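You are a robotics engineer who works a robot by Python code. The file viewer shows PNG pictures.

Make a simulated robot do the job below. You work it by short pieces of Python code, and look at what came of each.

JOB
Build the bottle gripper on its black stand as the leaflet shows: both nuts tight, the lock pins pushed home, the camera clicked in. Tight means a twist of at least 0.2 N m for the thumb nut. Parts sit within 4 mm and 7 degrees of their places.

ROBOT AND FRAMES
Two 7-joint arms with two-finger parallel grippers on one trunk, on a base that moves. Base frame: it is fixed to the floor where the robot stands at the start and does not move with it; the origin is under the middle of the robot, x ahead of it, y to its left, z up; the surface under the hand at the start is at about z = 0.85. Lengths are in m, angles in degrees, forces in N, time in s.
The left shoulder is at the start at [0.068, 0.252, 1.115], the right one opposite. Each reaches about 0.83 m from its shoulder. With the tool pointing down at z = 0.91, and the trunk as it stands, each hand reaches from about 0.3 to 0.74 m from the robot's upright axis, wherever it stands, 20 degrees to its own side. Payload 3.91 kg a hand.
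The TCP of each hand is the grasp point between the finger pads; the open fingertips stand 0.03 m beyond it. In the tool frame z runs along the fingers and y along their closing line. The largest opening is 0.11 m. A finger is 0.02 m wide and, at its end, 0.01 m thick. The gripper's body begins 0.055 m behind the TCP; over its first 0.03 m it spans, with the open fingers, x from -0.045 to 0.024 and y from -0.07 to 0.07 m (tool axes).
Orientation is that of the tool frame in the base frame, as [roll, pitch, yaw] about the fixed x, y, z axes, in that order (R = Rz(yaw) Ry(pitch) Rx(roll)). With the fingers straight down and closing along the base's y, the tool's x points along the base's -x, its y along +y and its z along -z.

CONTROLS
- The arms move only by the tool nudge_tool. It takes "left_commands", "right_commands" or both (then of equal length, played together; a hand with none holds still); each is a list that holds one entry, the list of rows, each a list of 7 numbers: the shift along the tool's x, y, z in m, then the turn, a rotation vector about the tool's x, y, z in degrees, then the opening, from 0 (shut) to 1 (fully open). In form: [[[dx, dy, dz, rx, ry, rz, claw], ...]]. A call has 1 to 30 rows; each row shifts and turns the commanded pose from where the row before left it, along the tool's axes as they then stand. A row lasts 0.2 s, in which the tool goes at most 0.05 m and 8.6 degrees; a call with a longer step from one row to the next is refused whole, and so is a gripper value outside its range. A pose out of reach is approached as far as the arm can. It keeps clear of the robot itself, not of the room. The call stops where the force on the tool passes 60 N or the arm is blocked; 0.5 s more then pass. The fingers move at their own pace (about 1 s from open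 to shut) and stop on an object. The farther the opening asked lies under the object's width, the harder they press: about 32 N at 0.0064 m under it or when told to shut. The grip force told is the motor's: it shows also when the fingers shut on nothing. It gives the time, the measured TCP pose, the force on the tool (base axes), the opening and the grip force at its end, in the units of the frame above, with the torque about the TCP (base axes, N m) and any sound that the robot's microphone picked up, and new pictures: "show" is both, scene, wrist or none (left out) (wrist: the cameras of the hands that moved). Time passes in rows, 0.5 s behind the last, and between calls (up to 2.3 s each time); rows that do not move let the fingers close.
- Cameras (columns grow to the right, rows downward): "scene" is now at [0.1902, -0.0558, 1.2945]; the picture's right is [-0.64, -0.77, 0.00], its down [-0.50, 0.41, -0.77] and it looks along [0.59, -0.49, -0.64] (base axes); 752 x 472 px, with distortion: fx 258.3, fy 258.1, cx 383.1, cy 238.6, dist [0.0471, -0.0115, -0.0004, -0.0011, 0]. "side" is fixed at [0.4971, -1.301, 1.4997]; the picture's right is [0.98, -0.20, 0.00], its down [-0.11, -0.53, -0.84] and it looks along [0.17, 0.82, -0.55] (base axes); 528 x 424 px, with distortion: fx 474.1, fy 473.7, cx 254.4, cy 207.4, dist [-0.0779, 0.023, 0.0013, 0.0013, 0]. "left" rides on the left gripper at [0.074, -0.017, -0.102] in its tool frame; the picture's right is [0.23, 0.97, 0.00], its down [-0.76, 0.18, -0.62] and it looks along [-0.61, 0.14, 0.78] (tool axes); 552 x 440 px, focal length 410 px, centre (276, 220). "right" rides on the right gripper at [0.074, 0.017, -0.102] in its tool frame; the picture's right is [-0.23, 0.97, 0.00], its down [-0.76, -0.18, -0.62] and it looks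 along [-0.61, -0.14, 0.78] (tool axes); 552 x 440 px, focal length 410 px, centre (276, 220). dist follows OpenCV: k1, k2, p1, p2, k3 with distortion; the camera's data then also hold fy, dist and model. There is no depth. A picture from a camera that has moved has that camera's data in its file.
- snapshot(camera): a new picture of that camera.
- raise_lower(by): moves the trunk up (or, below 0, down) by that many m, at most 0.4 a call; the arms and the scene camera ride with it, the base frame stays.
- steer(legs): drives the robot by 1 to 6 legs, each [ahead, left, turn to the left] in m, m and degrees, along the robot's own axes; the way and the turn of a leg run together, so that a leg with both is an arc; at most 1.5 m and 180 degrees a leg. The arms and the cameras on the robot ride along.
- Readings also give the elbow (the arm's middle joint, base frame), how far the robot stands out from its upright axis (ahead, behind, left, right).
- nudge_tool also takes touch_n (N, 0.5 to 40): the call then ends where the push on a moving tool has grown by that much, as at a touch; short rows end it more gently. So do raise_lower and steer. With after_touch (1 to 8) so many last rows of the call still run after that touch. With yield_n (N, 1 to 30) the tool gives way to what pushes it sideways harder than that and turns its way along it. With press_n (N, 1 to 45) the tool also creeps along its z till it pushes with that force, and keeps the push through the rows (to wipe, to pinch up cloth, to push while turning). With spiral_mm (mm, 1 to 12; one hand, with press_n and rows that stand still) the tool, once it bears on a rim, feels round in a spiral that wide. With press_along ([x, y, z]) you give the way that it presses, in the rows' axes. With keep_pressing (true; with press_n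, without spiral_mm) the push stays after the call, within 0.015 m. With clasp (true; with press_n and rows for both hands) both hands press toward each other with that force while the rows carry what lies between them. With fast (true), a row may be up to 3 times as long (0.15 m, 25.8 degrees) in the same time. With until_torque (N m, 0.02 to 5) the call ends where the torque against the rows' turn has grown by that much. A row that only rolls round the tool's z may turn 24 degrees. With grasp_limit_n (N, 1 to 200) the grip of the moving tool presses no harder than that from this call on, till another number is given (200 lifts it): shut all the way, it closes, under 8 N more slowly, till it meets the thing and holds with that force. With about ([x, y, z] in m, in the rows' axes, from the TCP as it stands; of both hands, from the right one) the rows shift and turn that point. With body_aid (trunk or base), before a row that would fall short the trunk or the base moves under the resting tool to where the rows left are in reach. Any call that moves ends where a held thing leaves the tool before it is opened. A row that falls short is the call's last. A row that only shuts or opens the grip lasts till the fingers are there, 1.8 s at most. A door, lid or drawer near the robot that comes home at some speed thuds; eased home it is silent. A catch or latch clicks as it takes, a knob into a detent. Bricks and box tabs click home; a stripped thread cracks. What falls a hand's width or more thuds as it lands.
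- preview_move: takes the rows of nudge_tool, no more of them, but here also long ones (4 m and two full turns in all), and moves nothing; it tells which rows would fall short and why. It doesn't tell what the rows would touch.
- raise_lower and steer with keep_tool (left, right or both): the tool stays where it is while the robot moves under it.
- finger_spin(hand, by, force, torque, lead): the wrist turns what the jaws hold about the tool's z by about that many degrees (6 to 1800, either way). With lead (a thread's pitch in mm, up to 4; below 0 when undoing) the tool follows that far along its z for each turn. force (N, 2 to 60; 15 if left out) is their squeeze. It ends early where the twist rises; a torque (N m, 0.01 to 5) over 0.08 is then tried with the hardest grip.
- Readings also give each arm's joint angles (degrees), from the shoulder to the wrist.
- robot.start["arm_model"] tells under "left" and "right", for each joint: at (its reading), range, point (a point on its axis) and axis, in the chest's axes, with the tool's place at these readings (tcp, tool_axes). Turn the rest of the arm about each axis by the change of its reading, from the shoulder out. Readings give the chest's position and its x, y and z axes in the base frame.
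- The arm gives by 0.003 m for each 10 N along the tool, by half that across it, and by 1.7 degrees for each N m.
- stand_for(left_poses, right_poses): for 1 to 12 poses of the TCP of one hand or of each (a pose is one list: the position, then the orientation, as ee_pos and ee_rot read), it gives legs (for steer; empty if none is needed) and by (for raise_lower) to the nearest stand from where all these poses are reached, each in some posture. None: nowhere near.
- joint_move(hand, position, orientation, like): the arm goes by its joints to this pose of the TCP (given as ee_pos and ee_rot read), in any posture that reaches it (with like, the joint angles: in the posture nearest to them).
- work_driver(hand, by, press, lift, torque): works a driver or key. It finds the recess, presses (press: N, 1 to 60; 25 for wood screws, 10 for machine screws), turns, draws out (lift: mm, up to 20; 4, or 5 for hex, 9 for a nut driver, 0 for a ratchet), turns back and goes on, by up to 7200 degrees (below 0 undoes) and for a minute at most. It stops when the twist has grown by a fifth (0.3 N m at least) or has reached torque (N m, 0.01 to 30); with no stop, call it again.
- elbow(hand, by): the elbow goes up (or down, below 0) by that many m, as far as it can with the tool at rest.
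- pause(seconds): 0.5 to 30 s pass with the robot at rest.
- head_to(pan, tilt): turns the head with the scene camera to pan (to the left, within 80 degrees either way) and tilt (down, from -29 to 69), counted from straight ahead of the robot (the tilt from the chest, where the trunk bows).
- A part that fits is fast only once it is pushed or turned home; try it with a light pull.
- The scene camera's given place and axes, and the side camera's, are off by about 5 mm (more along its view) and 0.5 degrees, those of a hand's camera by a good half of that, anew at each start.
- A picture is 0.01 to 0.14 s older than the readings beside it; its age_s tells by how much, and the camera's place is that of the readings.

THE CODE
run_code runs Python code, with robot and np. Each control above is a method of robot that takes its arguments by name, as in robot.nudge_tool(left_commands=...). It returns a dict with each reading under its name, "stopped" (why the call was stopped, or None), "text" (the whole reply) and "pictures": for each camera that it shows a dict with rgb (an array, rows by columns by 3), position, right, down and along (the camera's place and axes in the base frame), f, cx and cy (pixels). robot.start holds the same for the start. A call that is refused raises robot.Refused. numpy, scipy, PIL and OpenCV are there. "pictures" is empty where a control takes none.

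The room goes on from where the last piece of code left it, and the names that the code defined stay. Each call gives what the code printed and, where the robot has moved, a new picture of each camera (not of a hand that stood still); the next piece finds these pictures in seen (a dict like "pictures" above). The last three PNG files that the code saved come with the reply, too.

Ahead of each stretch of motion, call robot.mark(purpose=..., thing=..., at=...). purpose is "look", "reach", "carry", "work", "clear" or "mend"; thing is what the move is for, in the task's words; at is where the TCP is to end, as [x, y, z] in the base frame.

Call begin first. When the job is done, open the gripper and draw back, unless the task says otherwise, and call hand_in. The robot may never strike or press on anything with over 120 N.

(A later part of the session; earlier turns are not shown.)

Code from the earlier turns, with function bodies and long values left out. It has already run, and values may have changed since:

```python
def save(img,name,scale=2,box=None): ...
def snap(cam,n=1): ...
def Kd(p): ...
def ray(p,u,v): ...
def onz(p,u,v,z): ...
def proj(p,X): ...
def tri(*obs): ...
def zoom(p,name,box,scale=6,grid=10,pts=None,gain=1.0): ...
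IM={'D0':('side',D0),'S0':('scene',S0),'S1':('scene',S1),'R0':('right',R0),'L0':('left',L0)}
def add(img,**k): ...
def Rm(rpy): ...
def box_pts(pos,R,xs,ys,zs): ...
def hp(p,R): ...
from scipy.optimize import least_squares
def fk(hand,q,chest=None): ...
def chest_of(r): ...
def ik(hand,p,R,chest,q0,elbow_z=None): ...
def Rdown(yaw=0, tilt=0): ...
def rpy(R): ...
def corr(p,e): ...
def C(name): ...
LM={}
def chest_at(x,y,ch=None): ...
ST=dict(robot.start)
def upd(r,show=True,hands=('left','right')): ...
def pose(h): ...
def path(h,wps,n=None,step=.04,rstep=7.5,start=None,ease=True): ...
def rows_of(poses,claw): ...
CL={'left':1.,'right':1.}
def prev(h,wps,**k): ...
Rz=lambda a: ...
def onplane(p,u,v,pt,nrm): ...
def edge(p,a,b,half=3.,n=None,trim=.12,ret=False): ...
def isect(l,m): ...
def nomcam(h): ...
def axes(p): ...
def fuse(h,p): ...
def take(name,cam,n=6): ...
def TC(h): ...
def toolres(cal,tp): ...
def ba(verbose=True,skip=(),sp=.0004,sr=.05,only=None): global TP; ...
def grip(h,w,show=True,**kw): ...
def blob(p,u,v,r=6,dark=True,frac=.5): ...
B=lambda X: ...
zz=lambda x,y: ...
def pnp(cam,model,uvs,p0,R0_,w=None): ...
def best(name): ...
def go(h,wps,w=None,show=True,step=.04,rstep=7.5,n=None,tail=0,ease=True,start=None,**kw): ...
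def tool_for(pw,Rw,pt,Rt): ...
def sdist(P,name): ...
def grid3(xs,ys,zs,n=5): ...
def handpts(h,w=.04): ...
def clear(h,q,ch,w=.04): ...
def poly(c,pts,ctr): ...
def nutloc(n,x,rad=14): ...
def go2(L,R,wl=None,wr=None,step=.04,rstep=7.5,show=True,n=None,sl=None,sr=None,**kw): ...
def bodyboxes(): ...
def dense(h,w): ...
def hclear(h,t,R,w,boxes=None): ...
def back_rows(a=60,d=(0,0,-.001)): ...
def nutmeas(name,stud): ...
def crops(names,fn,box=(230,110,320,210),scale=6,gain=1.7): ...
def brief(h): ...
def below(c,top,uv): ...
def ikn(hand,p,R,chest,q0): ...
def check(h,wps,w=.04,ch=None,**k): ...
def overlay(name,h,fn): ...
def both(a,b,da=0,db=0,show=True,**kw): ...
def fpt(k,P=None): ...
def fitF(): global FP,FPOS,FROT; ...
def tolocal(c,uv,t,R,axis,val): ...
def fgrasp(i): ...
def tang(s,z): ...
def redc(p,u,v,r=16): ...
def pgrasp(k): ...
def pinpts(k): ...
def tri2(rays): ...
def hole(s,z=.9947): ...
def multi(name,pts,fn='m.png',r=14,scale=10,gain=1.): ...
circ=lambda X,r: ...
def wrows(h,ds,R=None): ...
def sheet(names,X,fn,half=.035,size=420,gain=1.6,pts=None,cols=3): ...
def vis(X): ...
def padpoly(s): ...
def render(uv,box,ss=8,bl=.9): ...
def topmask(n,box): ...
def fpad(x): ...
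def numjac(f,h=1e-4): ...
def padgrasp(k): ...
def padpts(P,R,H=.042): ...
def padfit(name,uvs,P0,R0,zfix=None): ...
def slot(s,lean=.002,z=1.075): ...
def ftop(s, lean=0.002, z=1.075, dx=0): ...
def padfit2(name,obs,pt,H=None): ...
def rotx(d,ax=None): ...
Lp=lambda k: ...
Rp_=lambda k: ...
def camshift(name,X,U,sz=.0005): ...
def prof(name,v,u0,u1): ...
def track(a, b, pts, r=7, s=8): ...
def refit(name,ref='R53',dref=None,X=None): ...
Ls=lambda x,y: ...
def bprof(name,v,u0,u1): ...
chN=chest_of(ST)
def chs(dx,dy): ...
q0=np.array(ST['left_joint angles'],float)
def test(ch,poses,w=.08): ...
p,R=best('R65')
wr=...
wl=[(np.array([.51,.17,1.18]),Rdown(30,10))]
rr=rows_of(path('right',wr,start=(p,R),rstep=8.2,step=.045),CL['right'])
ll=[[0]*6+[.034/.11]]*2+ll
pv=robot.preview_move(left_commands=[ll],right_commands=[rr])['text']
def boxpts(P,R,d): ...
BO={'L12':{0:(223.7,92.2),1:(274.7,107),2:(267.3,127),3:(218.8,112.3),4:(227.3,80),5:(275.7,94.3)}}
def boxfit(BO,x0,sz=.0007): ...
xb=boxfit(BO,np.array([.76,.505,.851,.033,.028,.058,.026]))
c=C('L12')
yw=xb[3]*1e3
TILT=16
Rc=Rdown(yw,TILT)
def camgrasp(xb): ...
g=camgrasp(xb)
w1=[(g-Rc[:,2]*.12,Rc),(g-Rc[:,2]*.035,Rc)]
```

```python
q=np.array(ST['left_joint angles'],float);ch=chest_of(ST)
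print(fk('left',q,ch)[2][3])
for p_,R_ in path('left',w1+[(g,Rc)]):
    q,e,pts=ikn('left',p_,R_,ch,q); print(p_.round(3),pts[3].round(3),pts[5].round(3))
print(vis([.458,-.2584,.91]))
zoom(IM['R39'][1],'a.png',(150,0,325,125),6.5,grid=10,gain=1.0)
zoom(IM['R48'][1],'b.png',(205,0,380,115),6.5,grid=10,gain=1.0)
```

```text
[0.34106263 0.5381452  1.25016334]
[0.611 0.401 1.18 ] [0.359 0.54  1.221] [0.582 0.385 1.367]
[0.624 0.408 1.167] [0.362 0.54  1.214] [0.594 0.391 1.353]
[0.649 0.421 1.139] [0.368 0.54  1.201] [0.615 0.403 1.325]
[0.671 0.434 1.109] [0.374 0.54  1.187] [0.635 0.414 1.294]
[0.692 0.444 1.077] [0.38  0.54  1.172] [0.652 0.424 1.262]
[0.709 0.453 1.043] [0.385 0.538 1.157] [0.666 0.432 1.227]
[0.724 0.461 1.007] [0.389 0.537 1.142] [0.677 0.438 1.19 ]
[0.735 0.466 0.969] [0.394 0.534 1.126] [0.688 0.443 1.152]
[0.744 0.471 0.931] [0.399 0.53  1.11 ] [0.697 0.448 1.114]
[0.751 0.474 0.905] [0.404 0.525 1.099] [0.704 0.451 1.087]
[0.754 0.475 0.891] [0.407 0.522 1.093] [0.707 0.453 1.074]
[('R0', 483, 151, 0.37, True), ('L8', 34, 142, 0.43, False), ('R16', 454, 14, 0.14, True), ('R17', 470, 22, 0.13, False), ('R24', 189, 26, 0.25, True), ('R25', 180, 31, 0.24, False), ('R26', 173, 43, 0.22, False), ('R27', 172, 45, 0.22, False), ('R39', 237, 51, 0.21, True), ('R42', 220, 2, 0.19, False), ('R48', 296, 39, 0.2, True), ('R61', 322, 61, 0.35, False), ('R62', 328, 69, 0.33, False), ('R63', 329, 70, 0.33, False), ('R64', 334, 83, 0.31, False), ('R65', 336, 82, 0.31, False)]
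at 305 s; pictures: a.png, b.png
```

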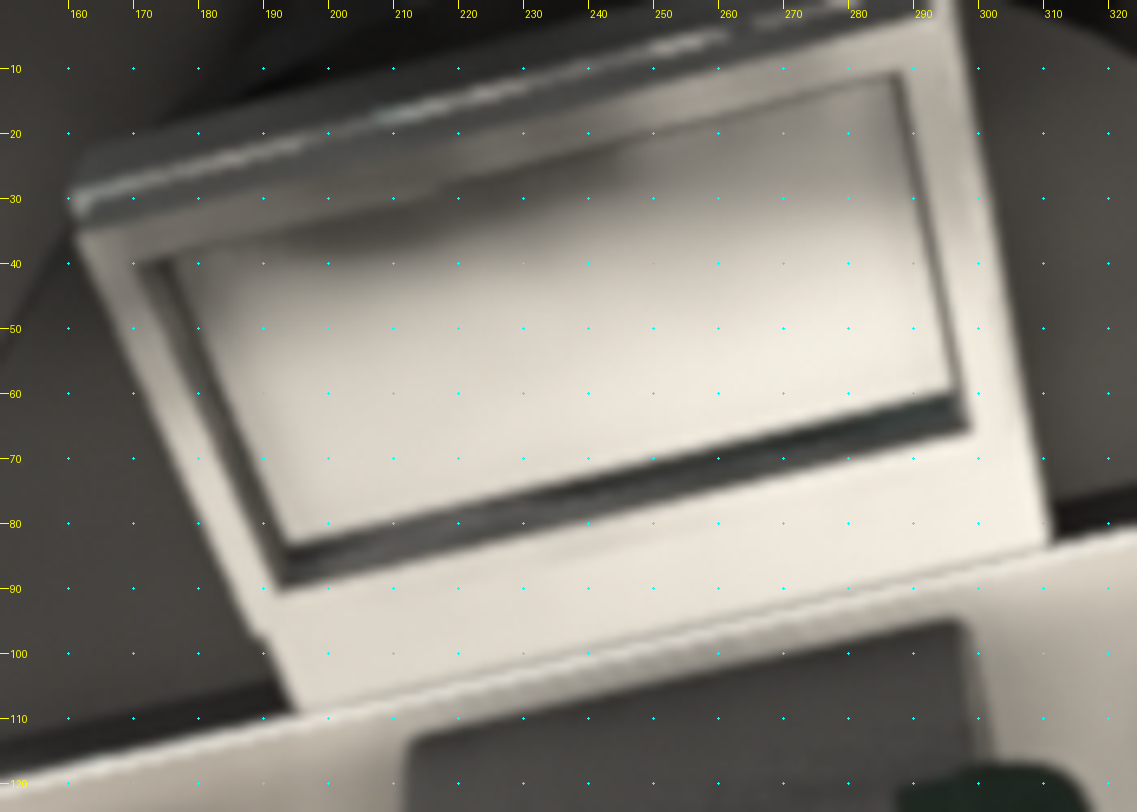

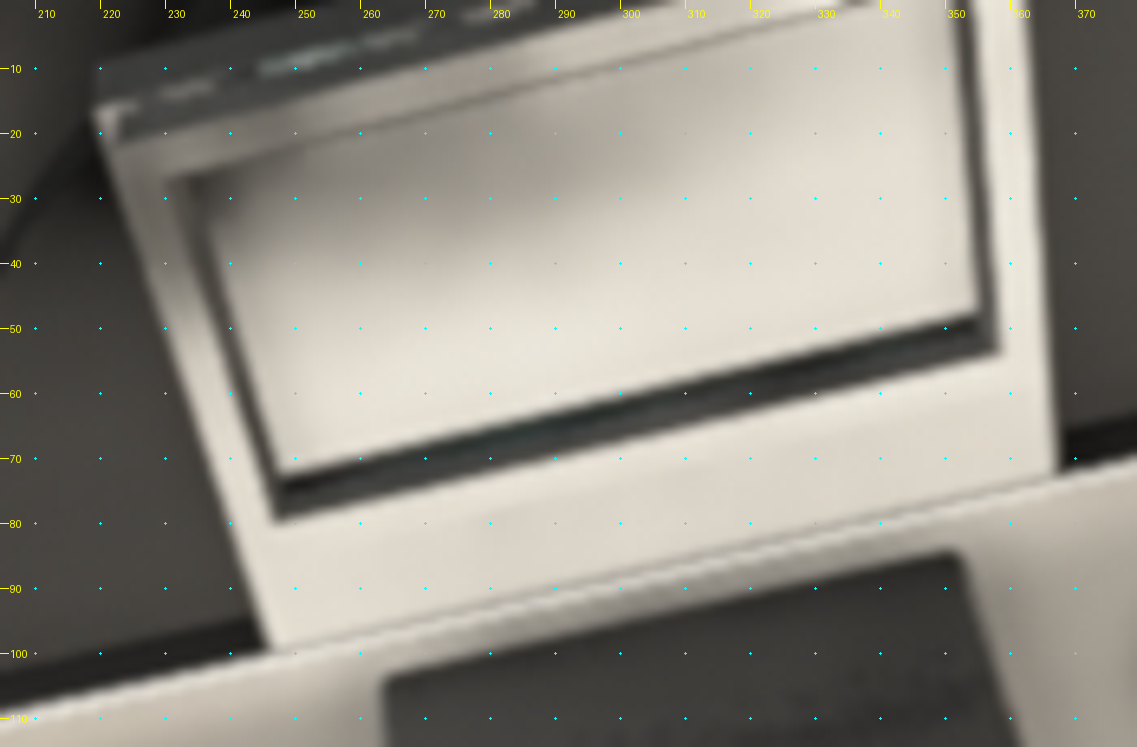

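```python
CO={'R39':{0:(170.3,39.7),1:(288.6,10.2),2:(299.2,66),3:(191.8,91),6:(296.4,59.2),7:(193.8,83.5)},'R48':{0:(229.8,27),2:(358.8,54),3:(246.5,80.2),6:(355.3,47.3),7:(247.6,72.8)}}
xc=boxfit(CO,np.array([.458,-.2584,.906,-.001,.029,.06,.006]),sz=10); print(xc.round(4))
sheet(['R24','R0','R16','S20'],xc[:3],'a.png',half=.045,size=600,cols=2,gain=1.0,pts=boxpts(xc[:3],Rz(xc[3]*1e3),xc[4:7]))
```

```text
[ 0.  -0.2  0.2 -0.8  0.1 -0.4  0.2  0.4 -0.2  1.3 -0.2 -0.4 -0.2 -0.
 -0.   0.   0.4 -0.2 -0.5  0.3  0.3  0.   0.5 -0.1 -0.7  0.   0.   0.
 -0. ]
[ 0.4574 -0.2586  0.9058 -0.0012  0.0288  0.0585  0.0073 -0.     -0.
  0.      0.      0.     -0.    ]
at 305 s; pictures: a.png
```

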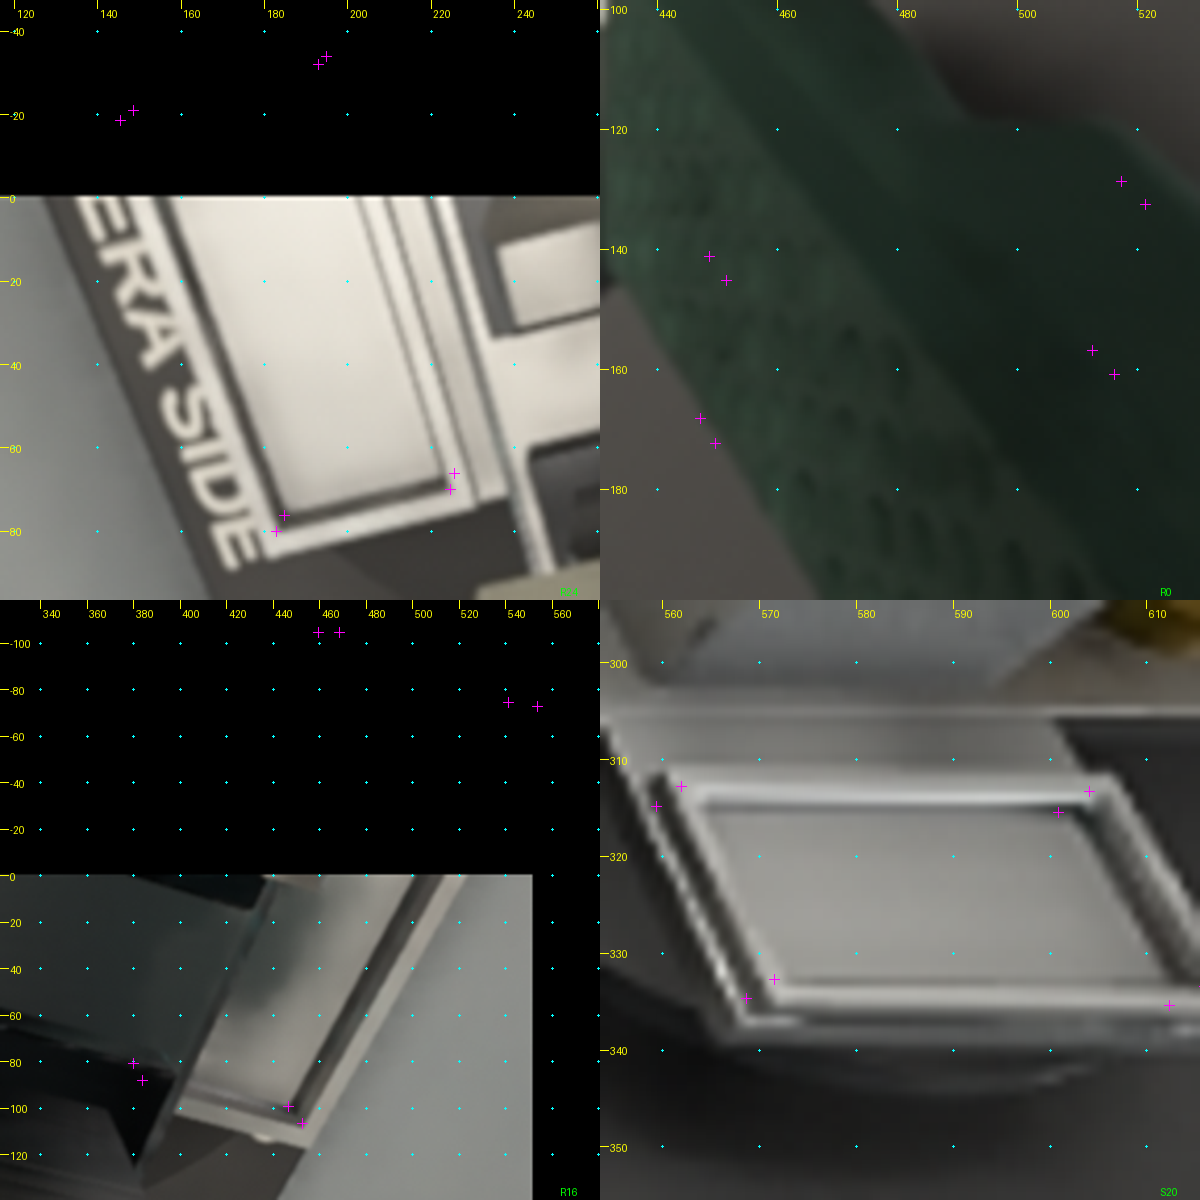

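```python
TILT=15; Rc=Rdown(yw,TILT)
def camgrasp(xb): return xb[:3]+[0,0,.014]+Rz(xb[3]*1e3)@[.0015,0,0]-Rdown(xb[3]*1e3,TILT)@[0,0,.03]
g=camgrasp(xb); robot.mark(purpose='reach',thing='camera',at=g.round(4).tolist())
w1=[(g-Rc[:,2]*.12+[-.005,.003,0],Rc),(g-Rc[:,2]*.024,Rc)]
r=go('left',w1,w=.078,start='L12',step=.035,tail=1)
take('L13','left'); c=C('L13'); print(best('L13')[0]-g)
zoom(IM['L13'][1],'a.png',(170,40,390,200),5,grid=10,pts=proj(c,boxpts(xb[:3],Rz(yw),xb[4:7])),gain=1.2)
```

```text
time: 308.1
left_ee_pos: [0.7485, 0.4759, 0.9161]
left_ee_rot: [-180.0, 14.9, -153.9]
left_ft_force: [-0.2, -0.6, 0.8]
left_moment: [0.0, 0.01, -0.02]
left_grip_width: 0.0785
left_finger_force: 0.1
left_joint angles: [129.8, 51.1, -111.9, 71.3, 89.8, -69.4, 47.7]
left_elbow: [0.4082, 0.5203, 1.1508]
left joints allow a turn about the tool's z of: [220.0, -120.0]
trunk travel left (down, up): [-0.378, 0.136]
robot x, y, heading: [0.1061, 0.0334, -0.8]
chest position: [0.155, 0.0317, 1.1232]
[-6.29835640e-03  9.86448494e-05  2.19514300e-02]
at 308 s; pictures: scene, left, side, a.png
```

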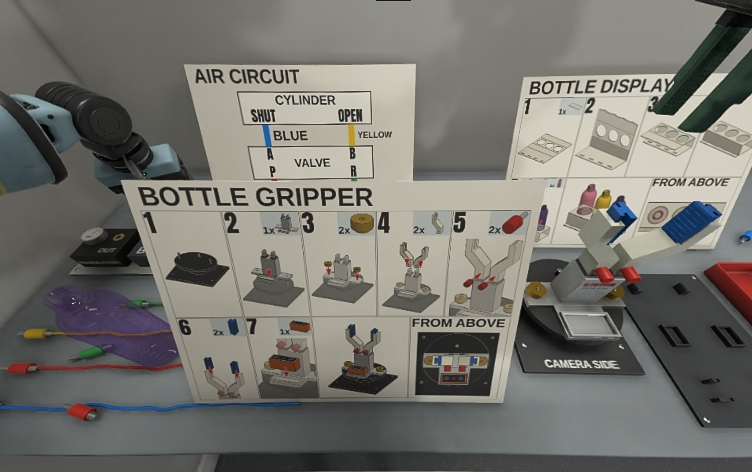

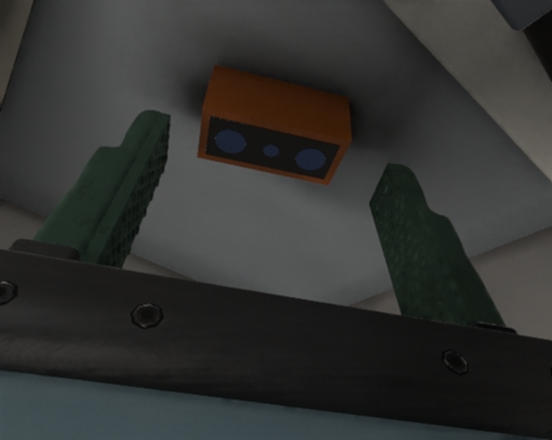

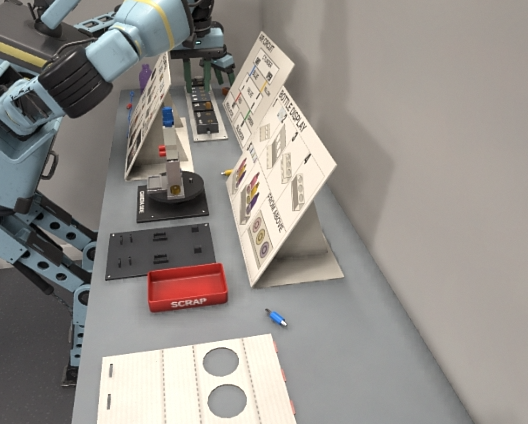

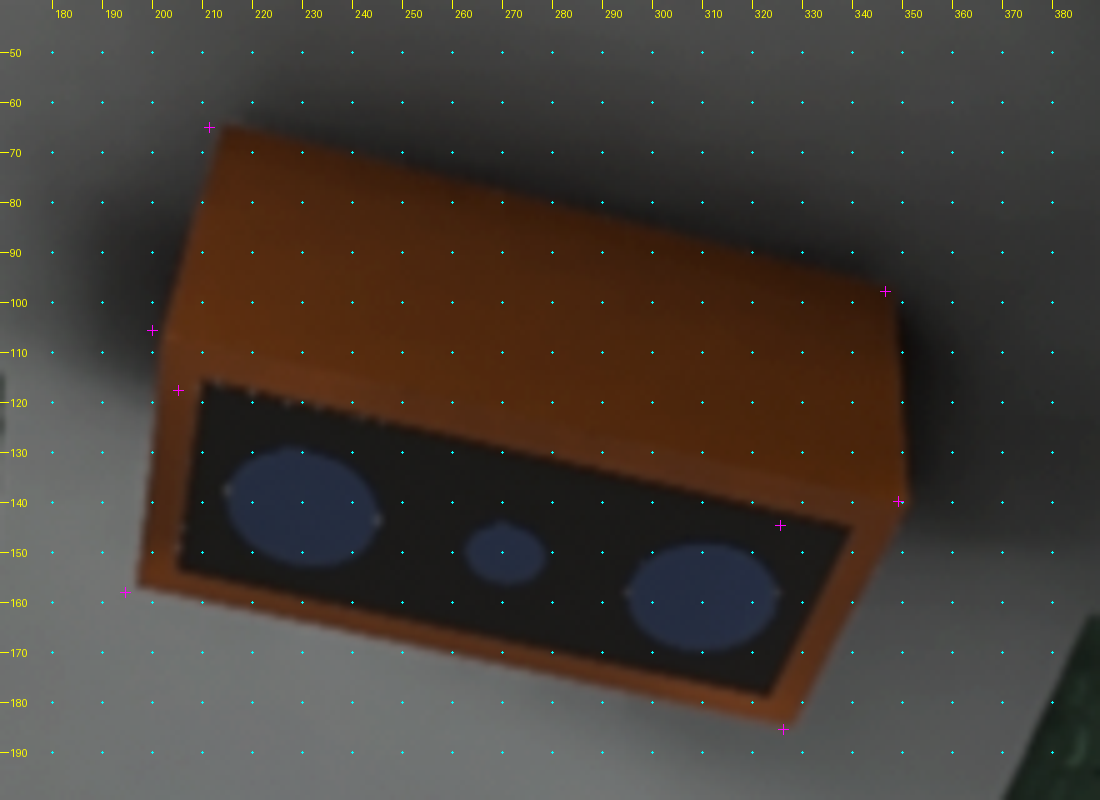

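```python
BO['L13']={0:(202,105.6),1:(351.8,139.8),2:(328.2,184.7),3:(196.6,156.8),4:(213.8,64),5:(348.8,96.8)}
xb=boxfit(BO,xb); print(xb.round(4)); yw=xb[3]*1e3; Rc=Rdown(yw,TILT)
g=camgrasp(xb); p,R=best('L13'); p=p+xb[10:13]; print(g-p)
rows=rows_of(path('left',[(g,Rc)],n=3,start=(p,R)),CL['left'])+[[0,0,0,0,0,0,CL['left']],[0,0,0,0,0,0,0]]
CL['left']=0
r=upd(robot.nudge_tool(left_commands=[rows],grasp_limit_n=200),True,('left',))
take('L14','left'); c=C('L14'); print(best('L14')[0]-g)
zoom(IM['L14'][1],'a.png',(170,70,390,230),5,grid=10,pts=proj(c,boxpts(xb[:3],Rz(yw),xb[4:7])),gain=2)
```

```text
[-0.1  0.3 -0.  -0.2  0.4  0.3 -0.4  0.2  0.2 -0.3 -0.4 -0.1  0.2 -0.3
  0.2 -0.1  0.2 -0.2 -0.2 -0.1  0.3  0.1 -0.1  0.2 -0.2 -0.1 -0.2  0.2
  0.3 -0.2  0.1]
[ 7.591e-01  4.783e-01  8.509e-01  2.590e-02  2.640e-02  5.650e-02
  2.620e-02 -3.000e-04  2.000e-04 -1.000e-04  3.000e-04 -2.000e-04
  2.000e-04]
[ 0.00525333  0.00024383 -0.02220195]
time: 310.0
left_ee_pos: [0.7541, 0.4752, 0.8933]
left_ee_rot: [-180.0, 15.1, -154.3]
left_ft_force: [0.3, -0.5, -0.2]
left_mean force: [-0.05, 0.13, 0.17]
left_moment: [-0.01, 0.0, 0.02]
left_grip_width: 0.0549
left_finger_force: 32.1
left_joint angles: [126.8, 49.7, -111.4, 68.8, 89.5, -67.3, 46.5]
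left_elbow: [0.4149, 0.5179, 1.1359]
left joints allow a turn about the tool's z of: [210.0, -120.0]
trunk travel left (down, up): [-0.378, 0.136]
robot x, y, heading: [0.1061, 0.0334, -0.8]
chest position: [0.1551, 0.0317, 1.1231]
[ 0.00093169 -0.00032764  0.00071761]
at 310 s; pictures: scene, left, side, a.png
```

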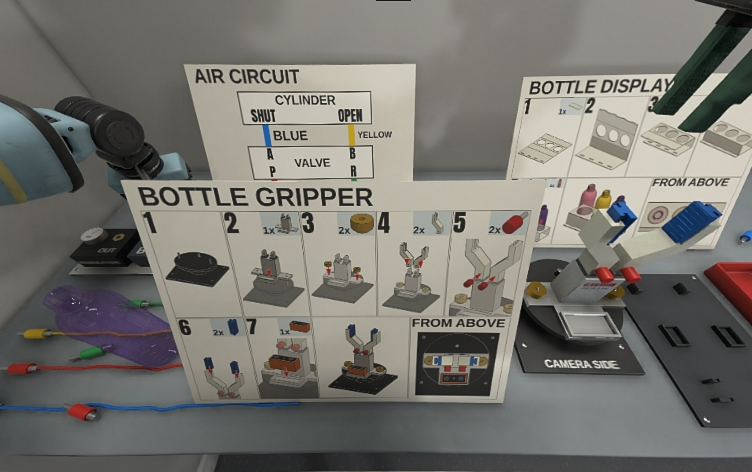

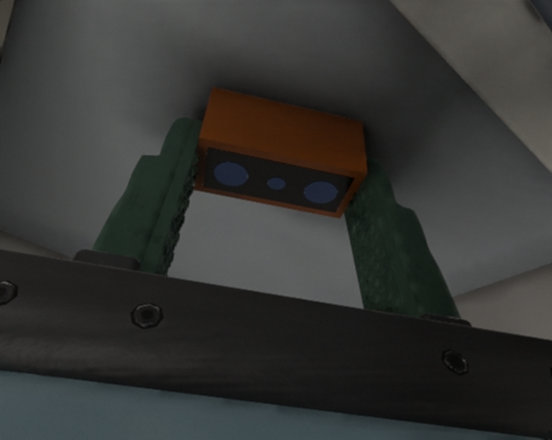

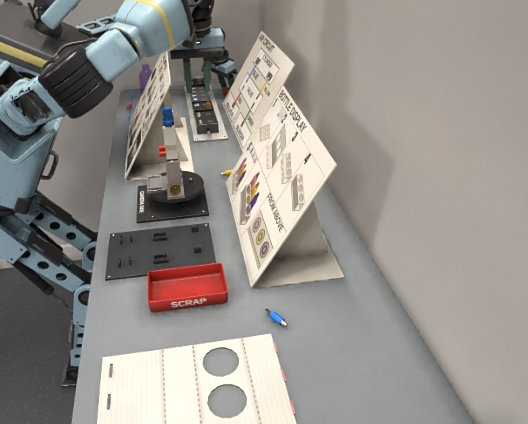

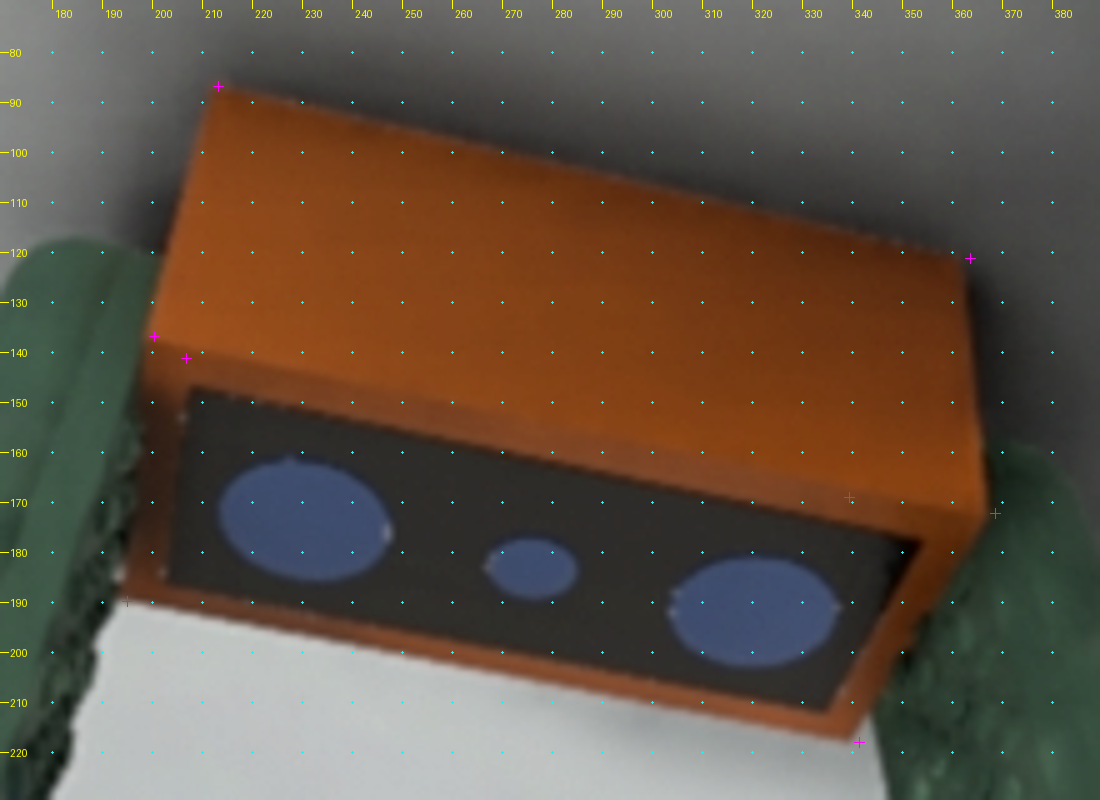

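```python
p,R=best('L14'); CD=xb[4:7]
UV14=[(198.6,137),(367.5,172.3),(340.3,217.8),(193,189.5),(211.6,86.3),(362.5,121)]
Pc,Rcw=pnp(C('L14'),boxpts(np.zeros(3),np.eye(3),CD)[:6],UV14,xb[:3],Rz(yw),w=np.r_[0,0,.4/.0006,.4/np.radians([.4,.4,3])])
ct=R.T@(Pc-p); cR=R.T@Rcw; print(ct,rpy(Rcw))
RC=Rdown(-1.1,15)
w1=[(p+[-.004,-.002,.03],R),(np.array([.69,.43,1.08]),Rdown(20,15)),(np.array([.625,.29,1.19]),Rdown(12,15)),(np.array([.571,-.01,1.19]),RC)]
prev('left',w1,step=.045); check('left',w1,.056,step=.045)
robot.mark(purpose='carry',thing='camera',at=[.452,-.2586,.949])
rows=rows_of(path('left',w1,step=.045,start=(p,R)),0)
if 'every row' in robot.preview_move(left_commands=[rows])['text']:
    r=upd(robot.nudge_tool(left_commands=[rows]),False,('left',)); brief('left'); print(ST['left_elbow'],ST['left_joint angles'])
    if r['stopped'] is None and pose('left')[0][2]>1.18 and ST['left_grip_width']>.05:
        dl=Rz(-.8).T@[-.136,-.243,0]
        r=upd(robot.steer(legs=[[float(dl[0]),float(dl[1]),0]]),True)
        take('L15','left'); take('R67','right'); take('S21','scene')
        crops(['L14','L15'],'a.png',(170,70,390,230),2.6,1.5)
```

```text
res [-0.  -0.3 -0.   0.  -0.2  0.1  0.3  0.2 -0.   0.1 -0.  -0.1 -0.  -0.
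  0.2 -0.2  0.2 -0. ]
[6.19053882e-03 9.47064272e-05 4.31912331e-02] [-0.11, 0.26, 25.77]
18 every row is in reach
[153.4   5.6 -87.5  82.  109.  -96.8  77.6] 0 [0.449 0.283 1.305] {'upper': (0.154, 'grip', (0.571, -0.01, 1.19)), 'elbow': (0.136, 'grip', (0.571, -0.01, 1.19)), 'fore': (0.101, 'air', (0.752, 0.474, 0.914)), 'bulge': (0.127, 'grip', (0.729, 0.461, 0.995)), 'wrist': (0.066, 'air', (0.752, 0.474, 0.914)), 'hand': (0.034, 'air', (0.752, 0.474, 0.914))}
314.1 [0.5705, -0.0088, 1.1875] [-179.8, 15.1, 178.9] F [0.8, -0.8, -0.4] M [0.01, 0.01, -0.04] 0.0549 31.9 None []
[0.444, 0.2868, 1.3121] [155.6, 5.8, -90.6, 82.5, 111.3, -94.2, 77.0]
time: 316.9
left_ee_pos: [0.4379, -0.2506, 1.1896]
left_ee_rot: [-179.7, 15.1, 179.0]
left_ft_force: [1.0, -0.1, -1.4]
left_moment: [0.0, 0.03, 0.02]
left_grip_width: 0.0549
left_finger_force: 32.0
left_joint angles: [155.6, 5.8, -90.6, 82.3, 111.3, -94.2, 77.0]
left_elbow: [0.3093, 0.0432, 1.316]
right_ee_pos: [0.4454, -0.5186, 1.1698]
right_ee_rot: [179.5, 4.9, -90.5]
right_ft_force: [0.7, 0.5, -0.4]
right_moment: [0.03, 0.0, 0.02]
right_grip_width: 0.0285
right_finger_force: 0.1
right_joint angles: [153.5, 52.2, -95.7, 92.8, 117.2, -107.4, -45.3]
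right_elbow: [0.2209, -0.7088, 1.2413]
trunk travel left (down, up): [-0.378, 0.136]
robot x, y, heading: [-0.0281, -0.2087, -1.0]
chest position: [0.0216, -0.2069, 1.1232]
at 317 s; pictures: scene, right, left, side, a.png
```

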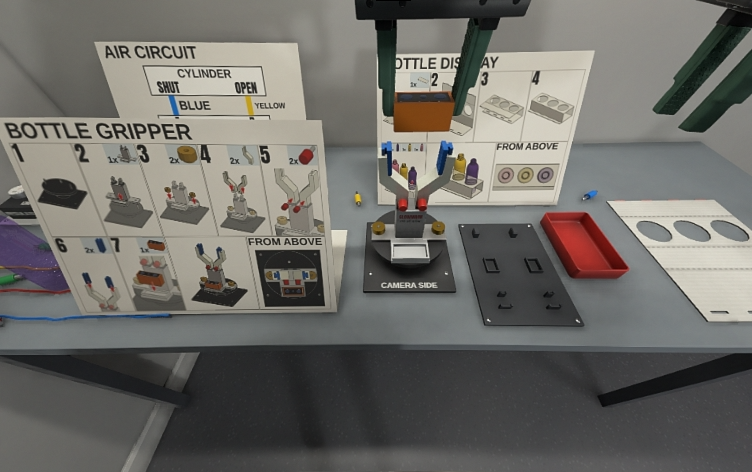

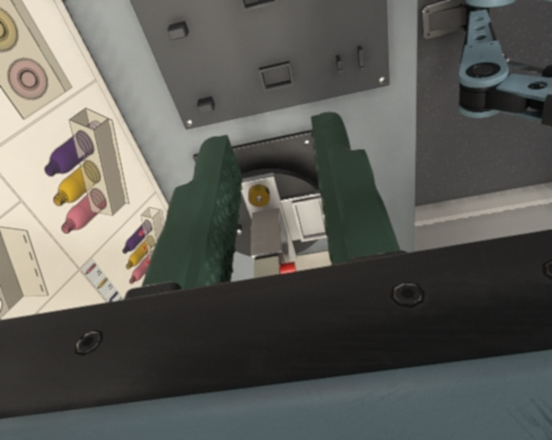

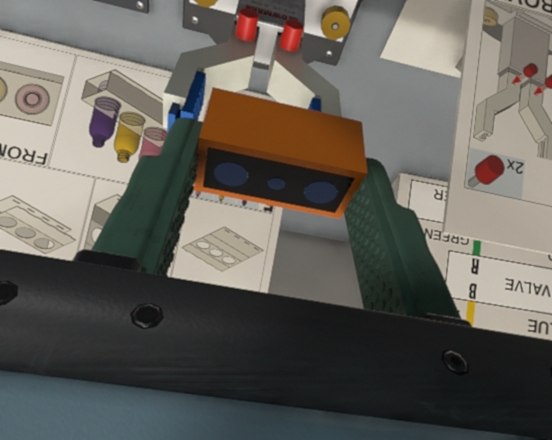

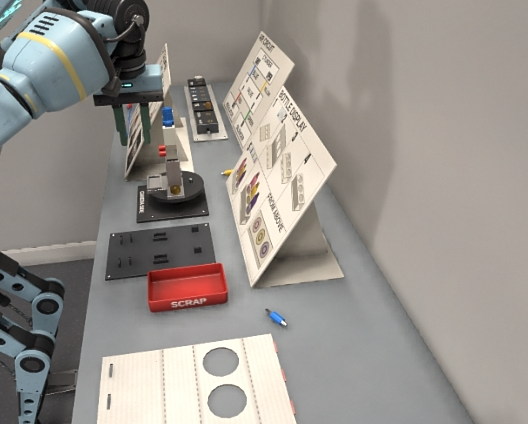

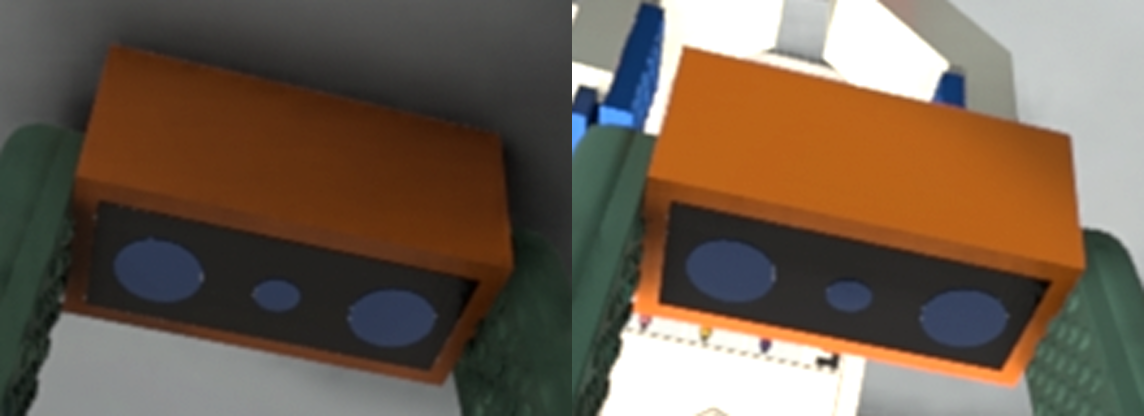

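```python
CRAD=np.array([.4575,-.2586,.9131]); RW=Rz(-1.1)
pg,Rg=tool_for(CRAD+[0,0,.005],RW,ct,cR); print(pg,rpy(Rg))
w1=[(np.array([.436,-.2575,1.05]),Rg),(np.array([.443,-.2585,.995]),Rg),(pg+[0,0,.008],Rg),(pg,Rg)]
prev('left',w1+[(pg-[0,0,.015],Rg)]); check('left',w1+[(pg-[0,0,.015],Rg)],.056)
print((pg-[0,0,.013]+handpts('left',.056)@Rg.T).max(0))
r=go('left',w1,start='L15',step=.035,tail=1)
take('L16','left'); take('R68','right'); take('D14','side'); c=C('L16'); p,R=best('L16'); print(p-pg)
print(clear('left',np.array(ST['left_joint angles'],float),chest_of(ST),.056))
rim=boxpts(xc[:3],Rz(xc[3]*1e3),xc[4:7])
zoom(IM['L16'][1],'a.png',(170,45,400,205),5,grid=10,pts=proj(c,rim),gain=1.2)
sheet(['R68','D14'],CRAD+[0,0,.01],'b.png',half=.045,size=560,cols=2,gain=1.3,pts=np.vstack([rim[[0,3]],boxpts(p+R@ct,R@cR,CD)[[4,7]]]))
multi('L16',[LM[k] for k in('studL','studR','sA','sB')])
```

```text
[ 0.45209996 -0.25869296  0.96139717] [179.84, 15.26, 178.73]
8 every row is in reach
[119.    6.7 -87.5  96.8  75.2 -92.5  89. ] 0 [0.377 0.049 1.116] {'upper': (0.082, 'grip', (0.452, -0.259, 0.946)), 'elbow': (0.06, 'grip', (0.452, -0.259, 0.946)), 'fore': (0.072, 'grip', (0.452, -0.259, 0.946)), 'bulge': (0.05, 'grip', (0.452, -0.259, 0.946)), 'wrist': (0.092, 'grip', (0.452, -0.259, 0.946)), 'hand': (0.068, 'grip', (0.452, -0.259, 0.946))}
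[ 0.47973555 -0.19987633  1.06863412]
time: 318.9
left_ee_pos: [0.4535, -0.2575, 0.9604]
left_ee_rot: [179.6, 15.1, 178.7]
left_ft_force: [-0.1, -0.7, 0.0]
left_moment: [0.0, 0.03, -0.02]
left_grip_width: 0.0549
left_finger_force: 32.5
left_joint angles: [137.9, 5.0, -105.8, 96.6, 92.4, -74.5, 90.2]
left_elbow: [0.3632, 0.0419, 1.2165]
left joints allow a turn about the tool's z of: [260.0, -80.0]
trunk travel left (down, up): [-0.378, 0.136]
robot x, y, heading: [-0.0283, -0.2091, -1.0]
chest position: [0.0213, -0.2093, 1.1234]
[ 0.00105031  0.00087827 -0.0012522 ]
{'upper': (0.145, 'grip'), 'elbow': (0.123, 'grip'), 'fore': (0.098, 'grip'), 'bulge': (0.076, 'grip'), 'wrist': (0.095, 'grip'), 'hand': (0.069, 'grip')}
at 319 s; pictures: scene, left, side, a.png, b.png, m.png
```

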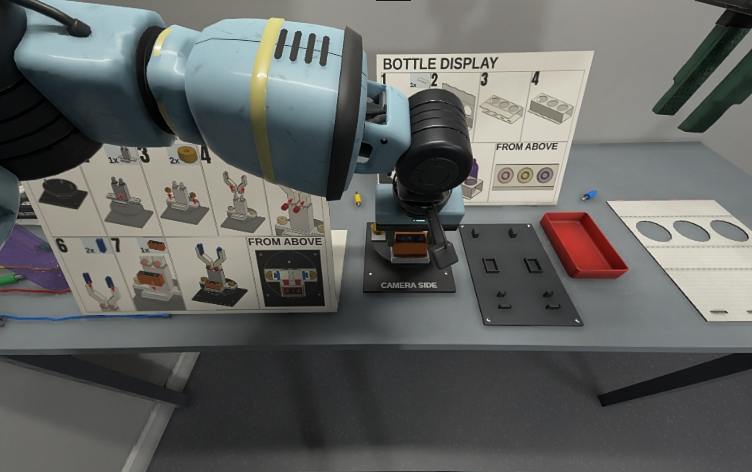

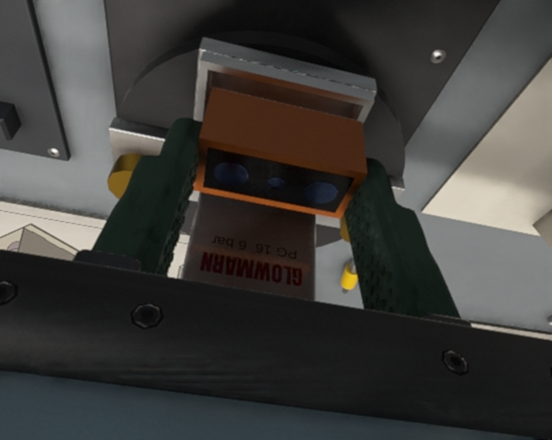

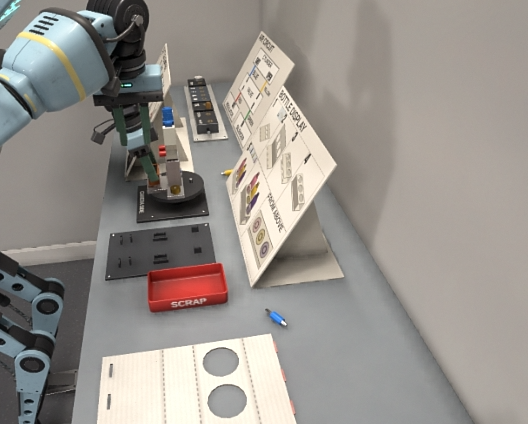

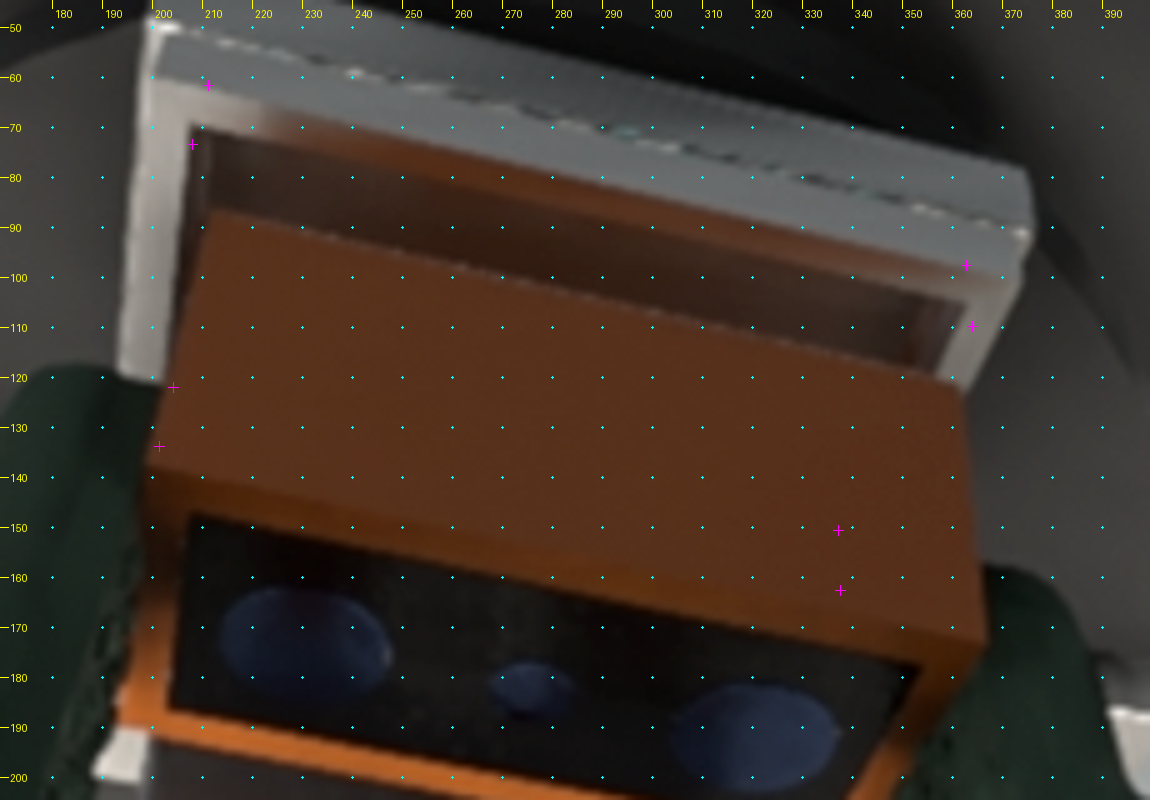

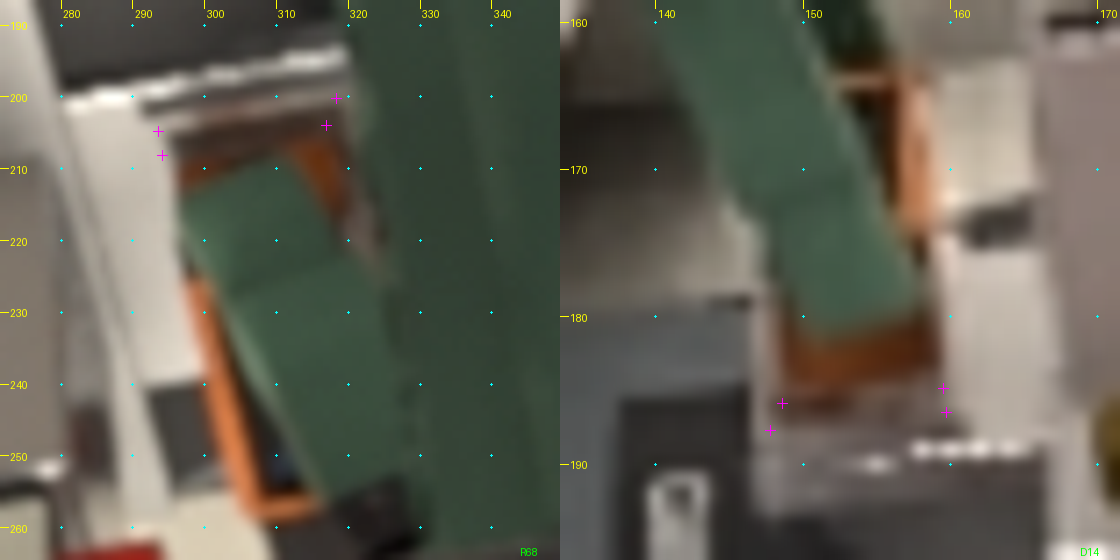

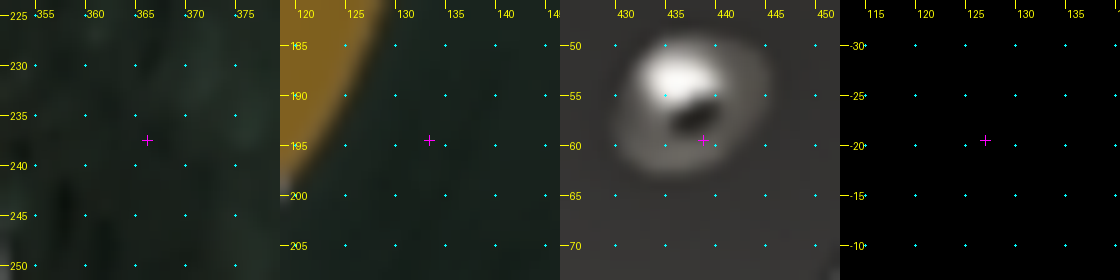

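```python
d16=camshift('L16',[rim[0],rim[1],LM['sA'],LM['tC']],[(207.7,69),(363.5,105.3),(437.5,56),blob(IM['L16'][1],53,152,6,dark=False)],sz=.0007)
p,R=best('L16'); p=p+d16; e=RW.T@(p+R@ct-CRAD); print(d16,(e*1e3).round(2),rpy(R@cR))
print(proj(C('D14'),boxpts(p+R@ct,R@cR,CD)[[4,7]]),proj(C('D14'),rim[[0,3]]))
```

```text
[ 0.7 -0.2 -0.3 -0.1  0.2  0.2 -1.   0.9  0.1  0.1  1.4]
[0.00020055 0.00025785 0.00244074] [1.11 1.33 6.18] [0.22, 0.15, -1.07]
[[148.52182605 184.96481993]
 [159.48874198 183.9038897 ]] [[147.78660757 187.68699637]
 [159.7331463  186.51228717]]
at 319 s; pictures: none, as the robot has not moved
```

```python
Z=np.array([0,0,1.])
ds=[RW@[-.0013,-.0013,-.0015]]+[-Z*.0015]*11
p0=p.copy()
r=upd(robot.nudge_tool(left_commands=[wrows('left',ds,R)],touch_n=3),True,('left',))
take('L17','left'); take('R69','right'); take('D15','side'); c=C('L17'); p,R=best('L17'); print(p-p0,(RW.T@(p+R@ct-CRAD)*1e3).round(2))
zoom(IM['L17'][1],'a.png',(170,45,400,205),5,grid=10,pts=None,gain=1.2)
sheet(['R69','D15'],CRAD+[0,0,.01],'b.png',half=.045,size=560,cols=2,gain=1.3)
```

```text
time: 320.7
left_ee_pos: [0.451, -0.2606, 0.9562]
left_ee_rot: [179.5, 15.2, 178.7]
left_ft_force: [0.3, 1.2, -0.5]
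left_moment: [0.04, -0.03, 0.02]
left_grip_width: 0.0549
left_finger_force: 31.4
left_joint angles: [137.4, 4.6, -106.1, 96.6, 91.8, -74.3, 90.8]
left_elbow: [0.3613, 0.035, 1.212]
left joints allow a turn about the tool's z of: [260.0, -80.0]
trunk travel left (down, up): [-0.378, 0.136]
robot x, y, heading: [-0.0283, -0.209, -1.0]
chest position: [0.0214, -0.2092, 1.1234]
stopped in row 6 (left hand): the force on the tool changed by as much as was asked; the commanded pose now lies on the row's line, as far along as the tool got
[-0.00221455 -0.00302542 -0.00612935] [-1.01 -1.64  0.05]
at 321 s; pictures: scene, left, side, a.png, b.png
```

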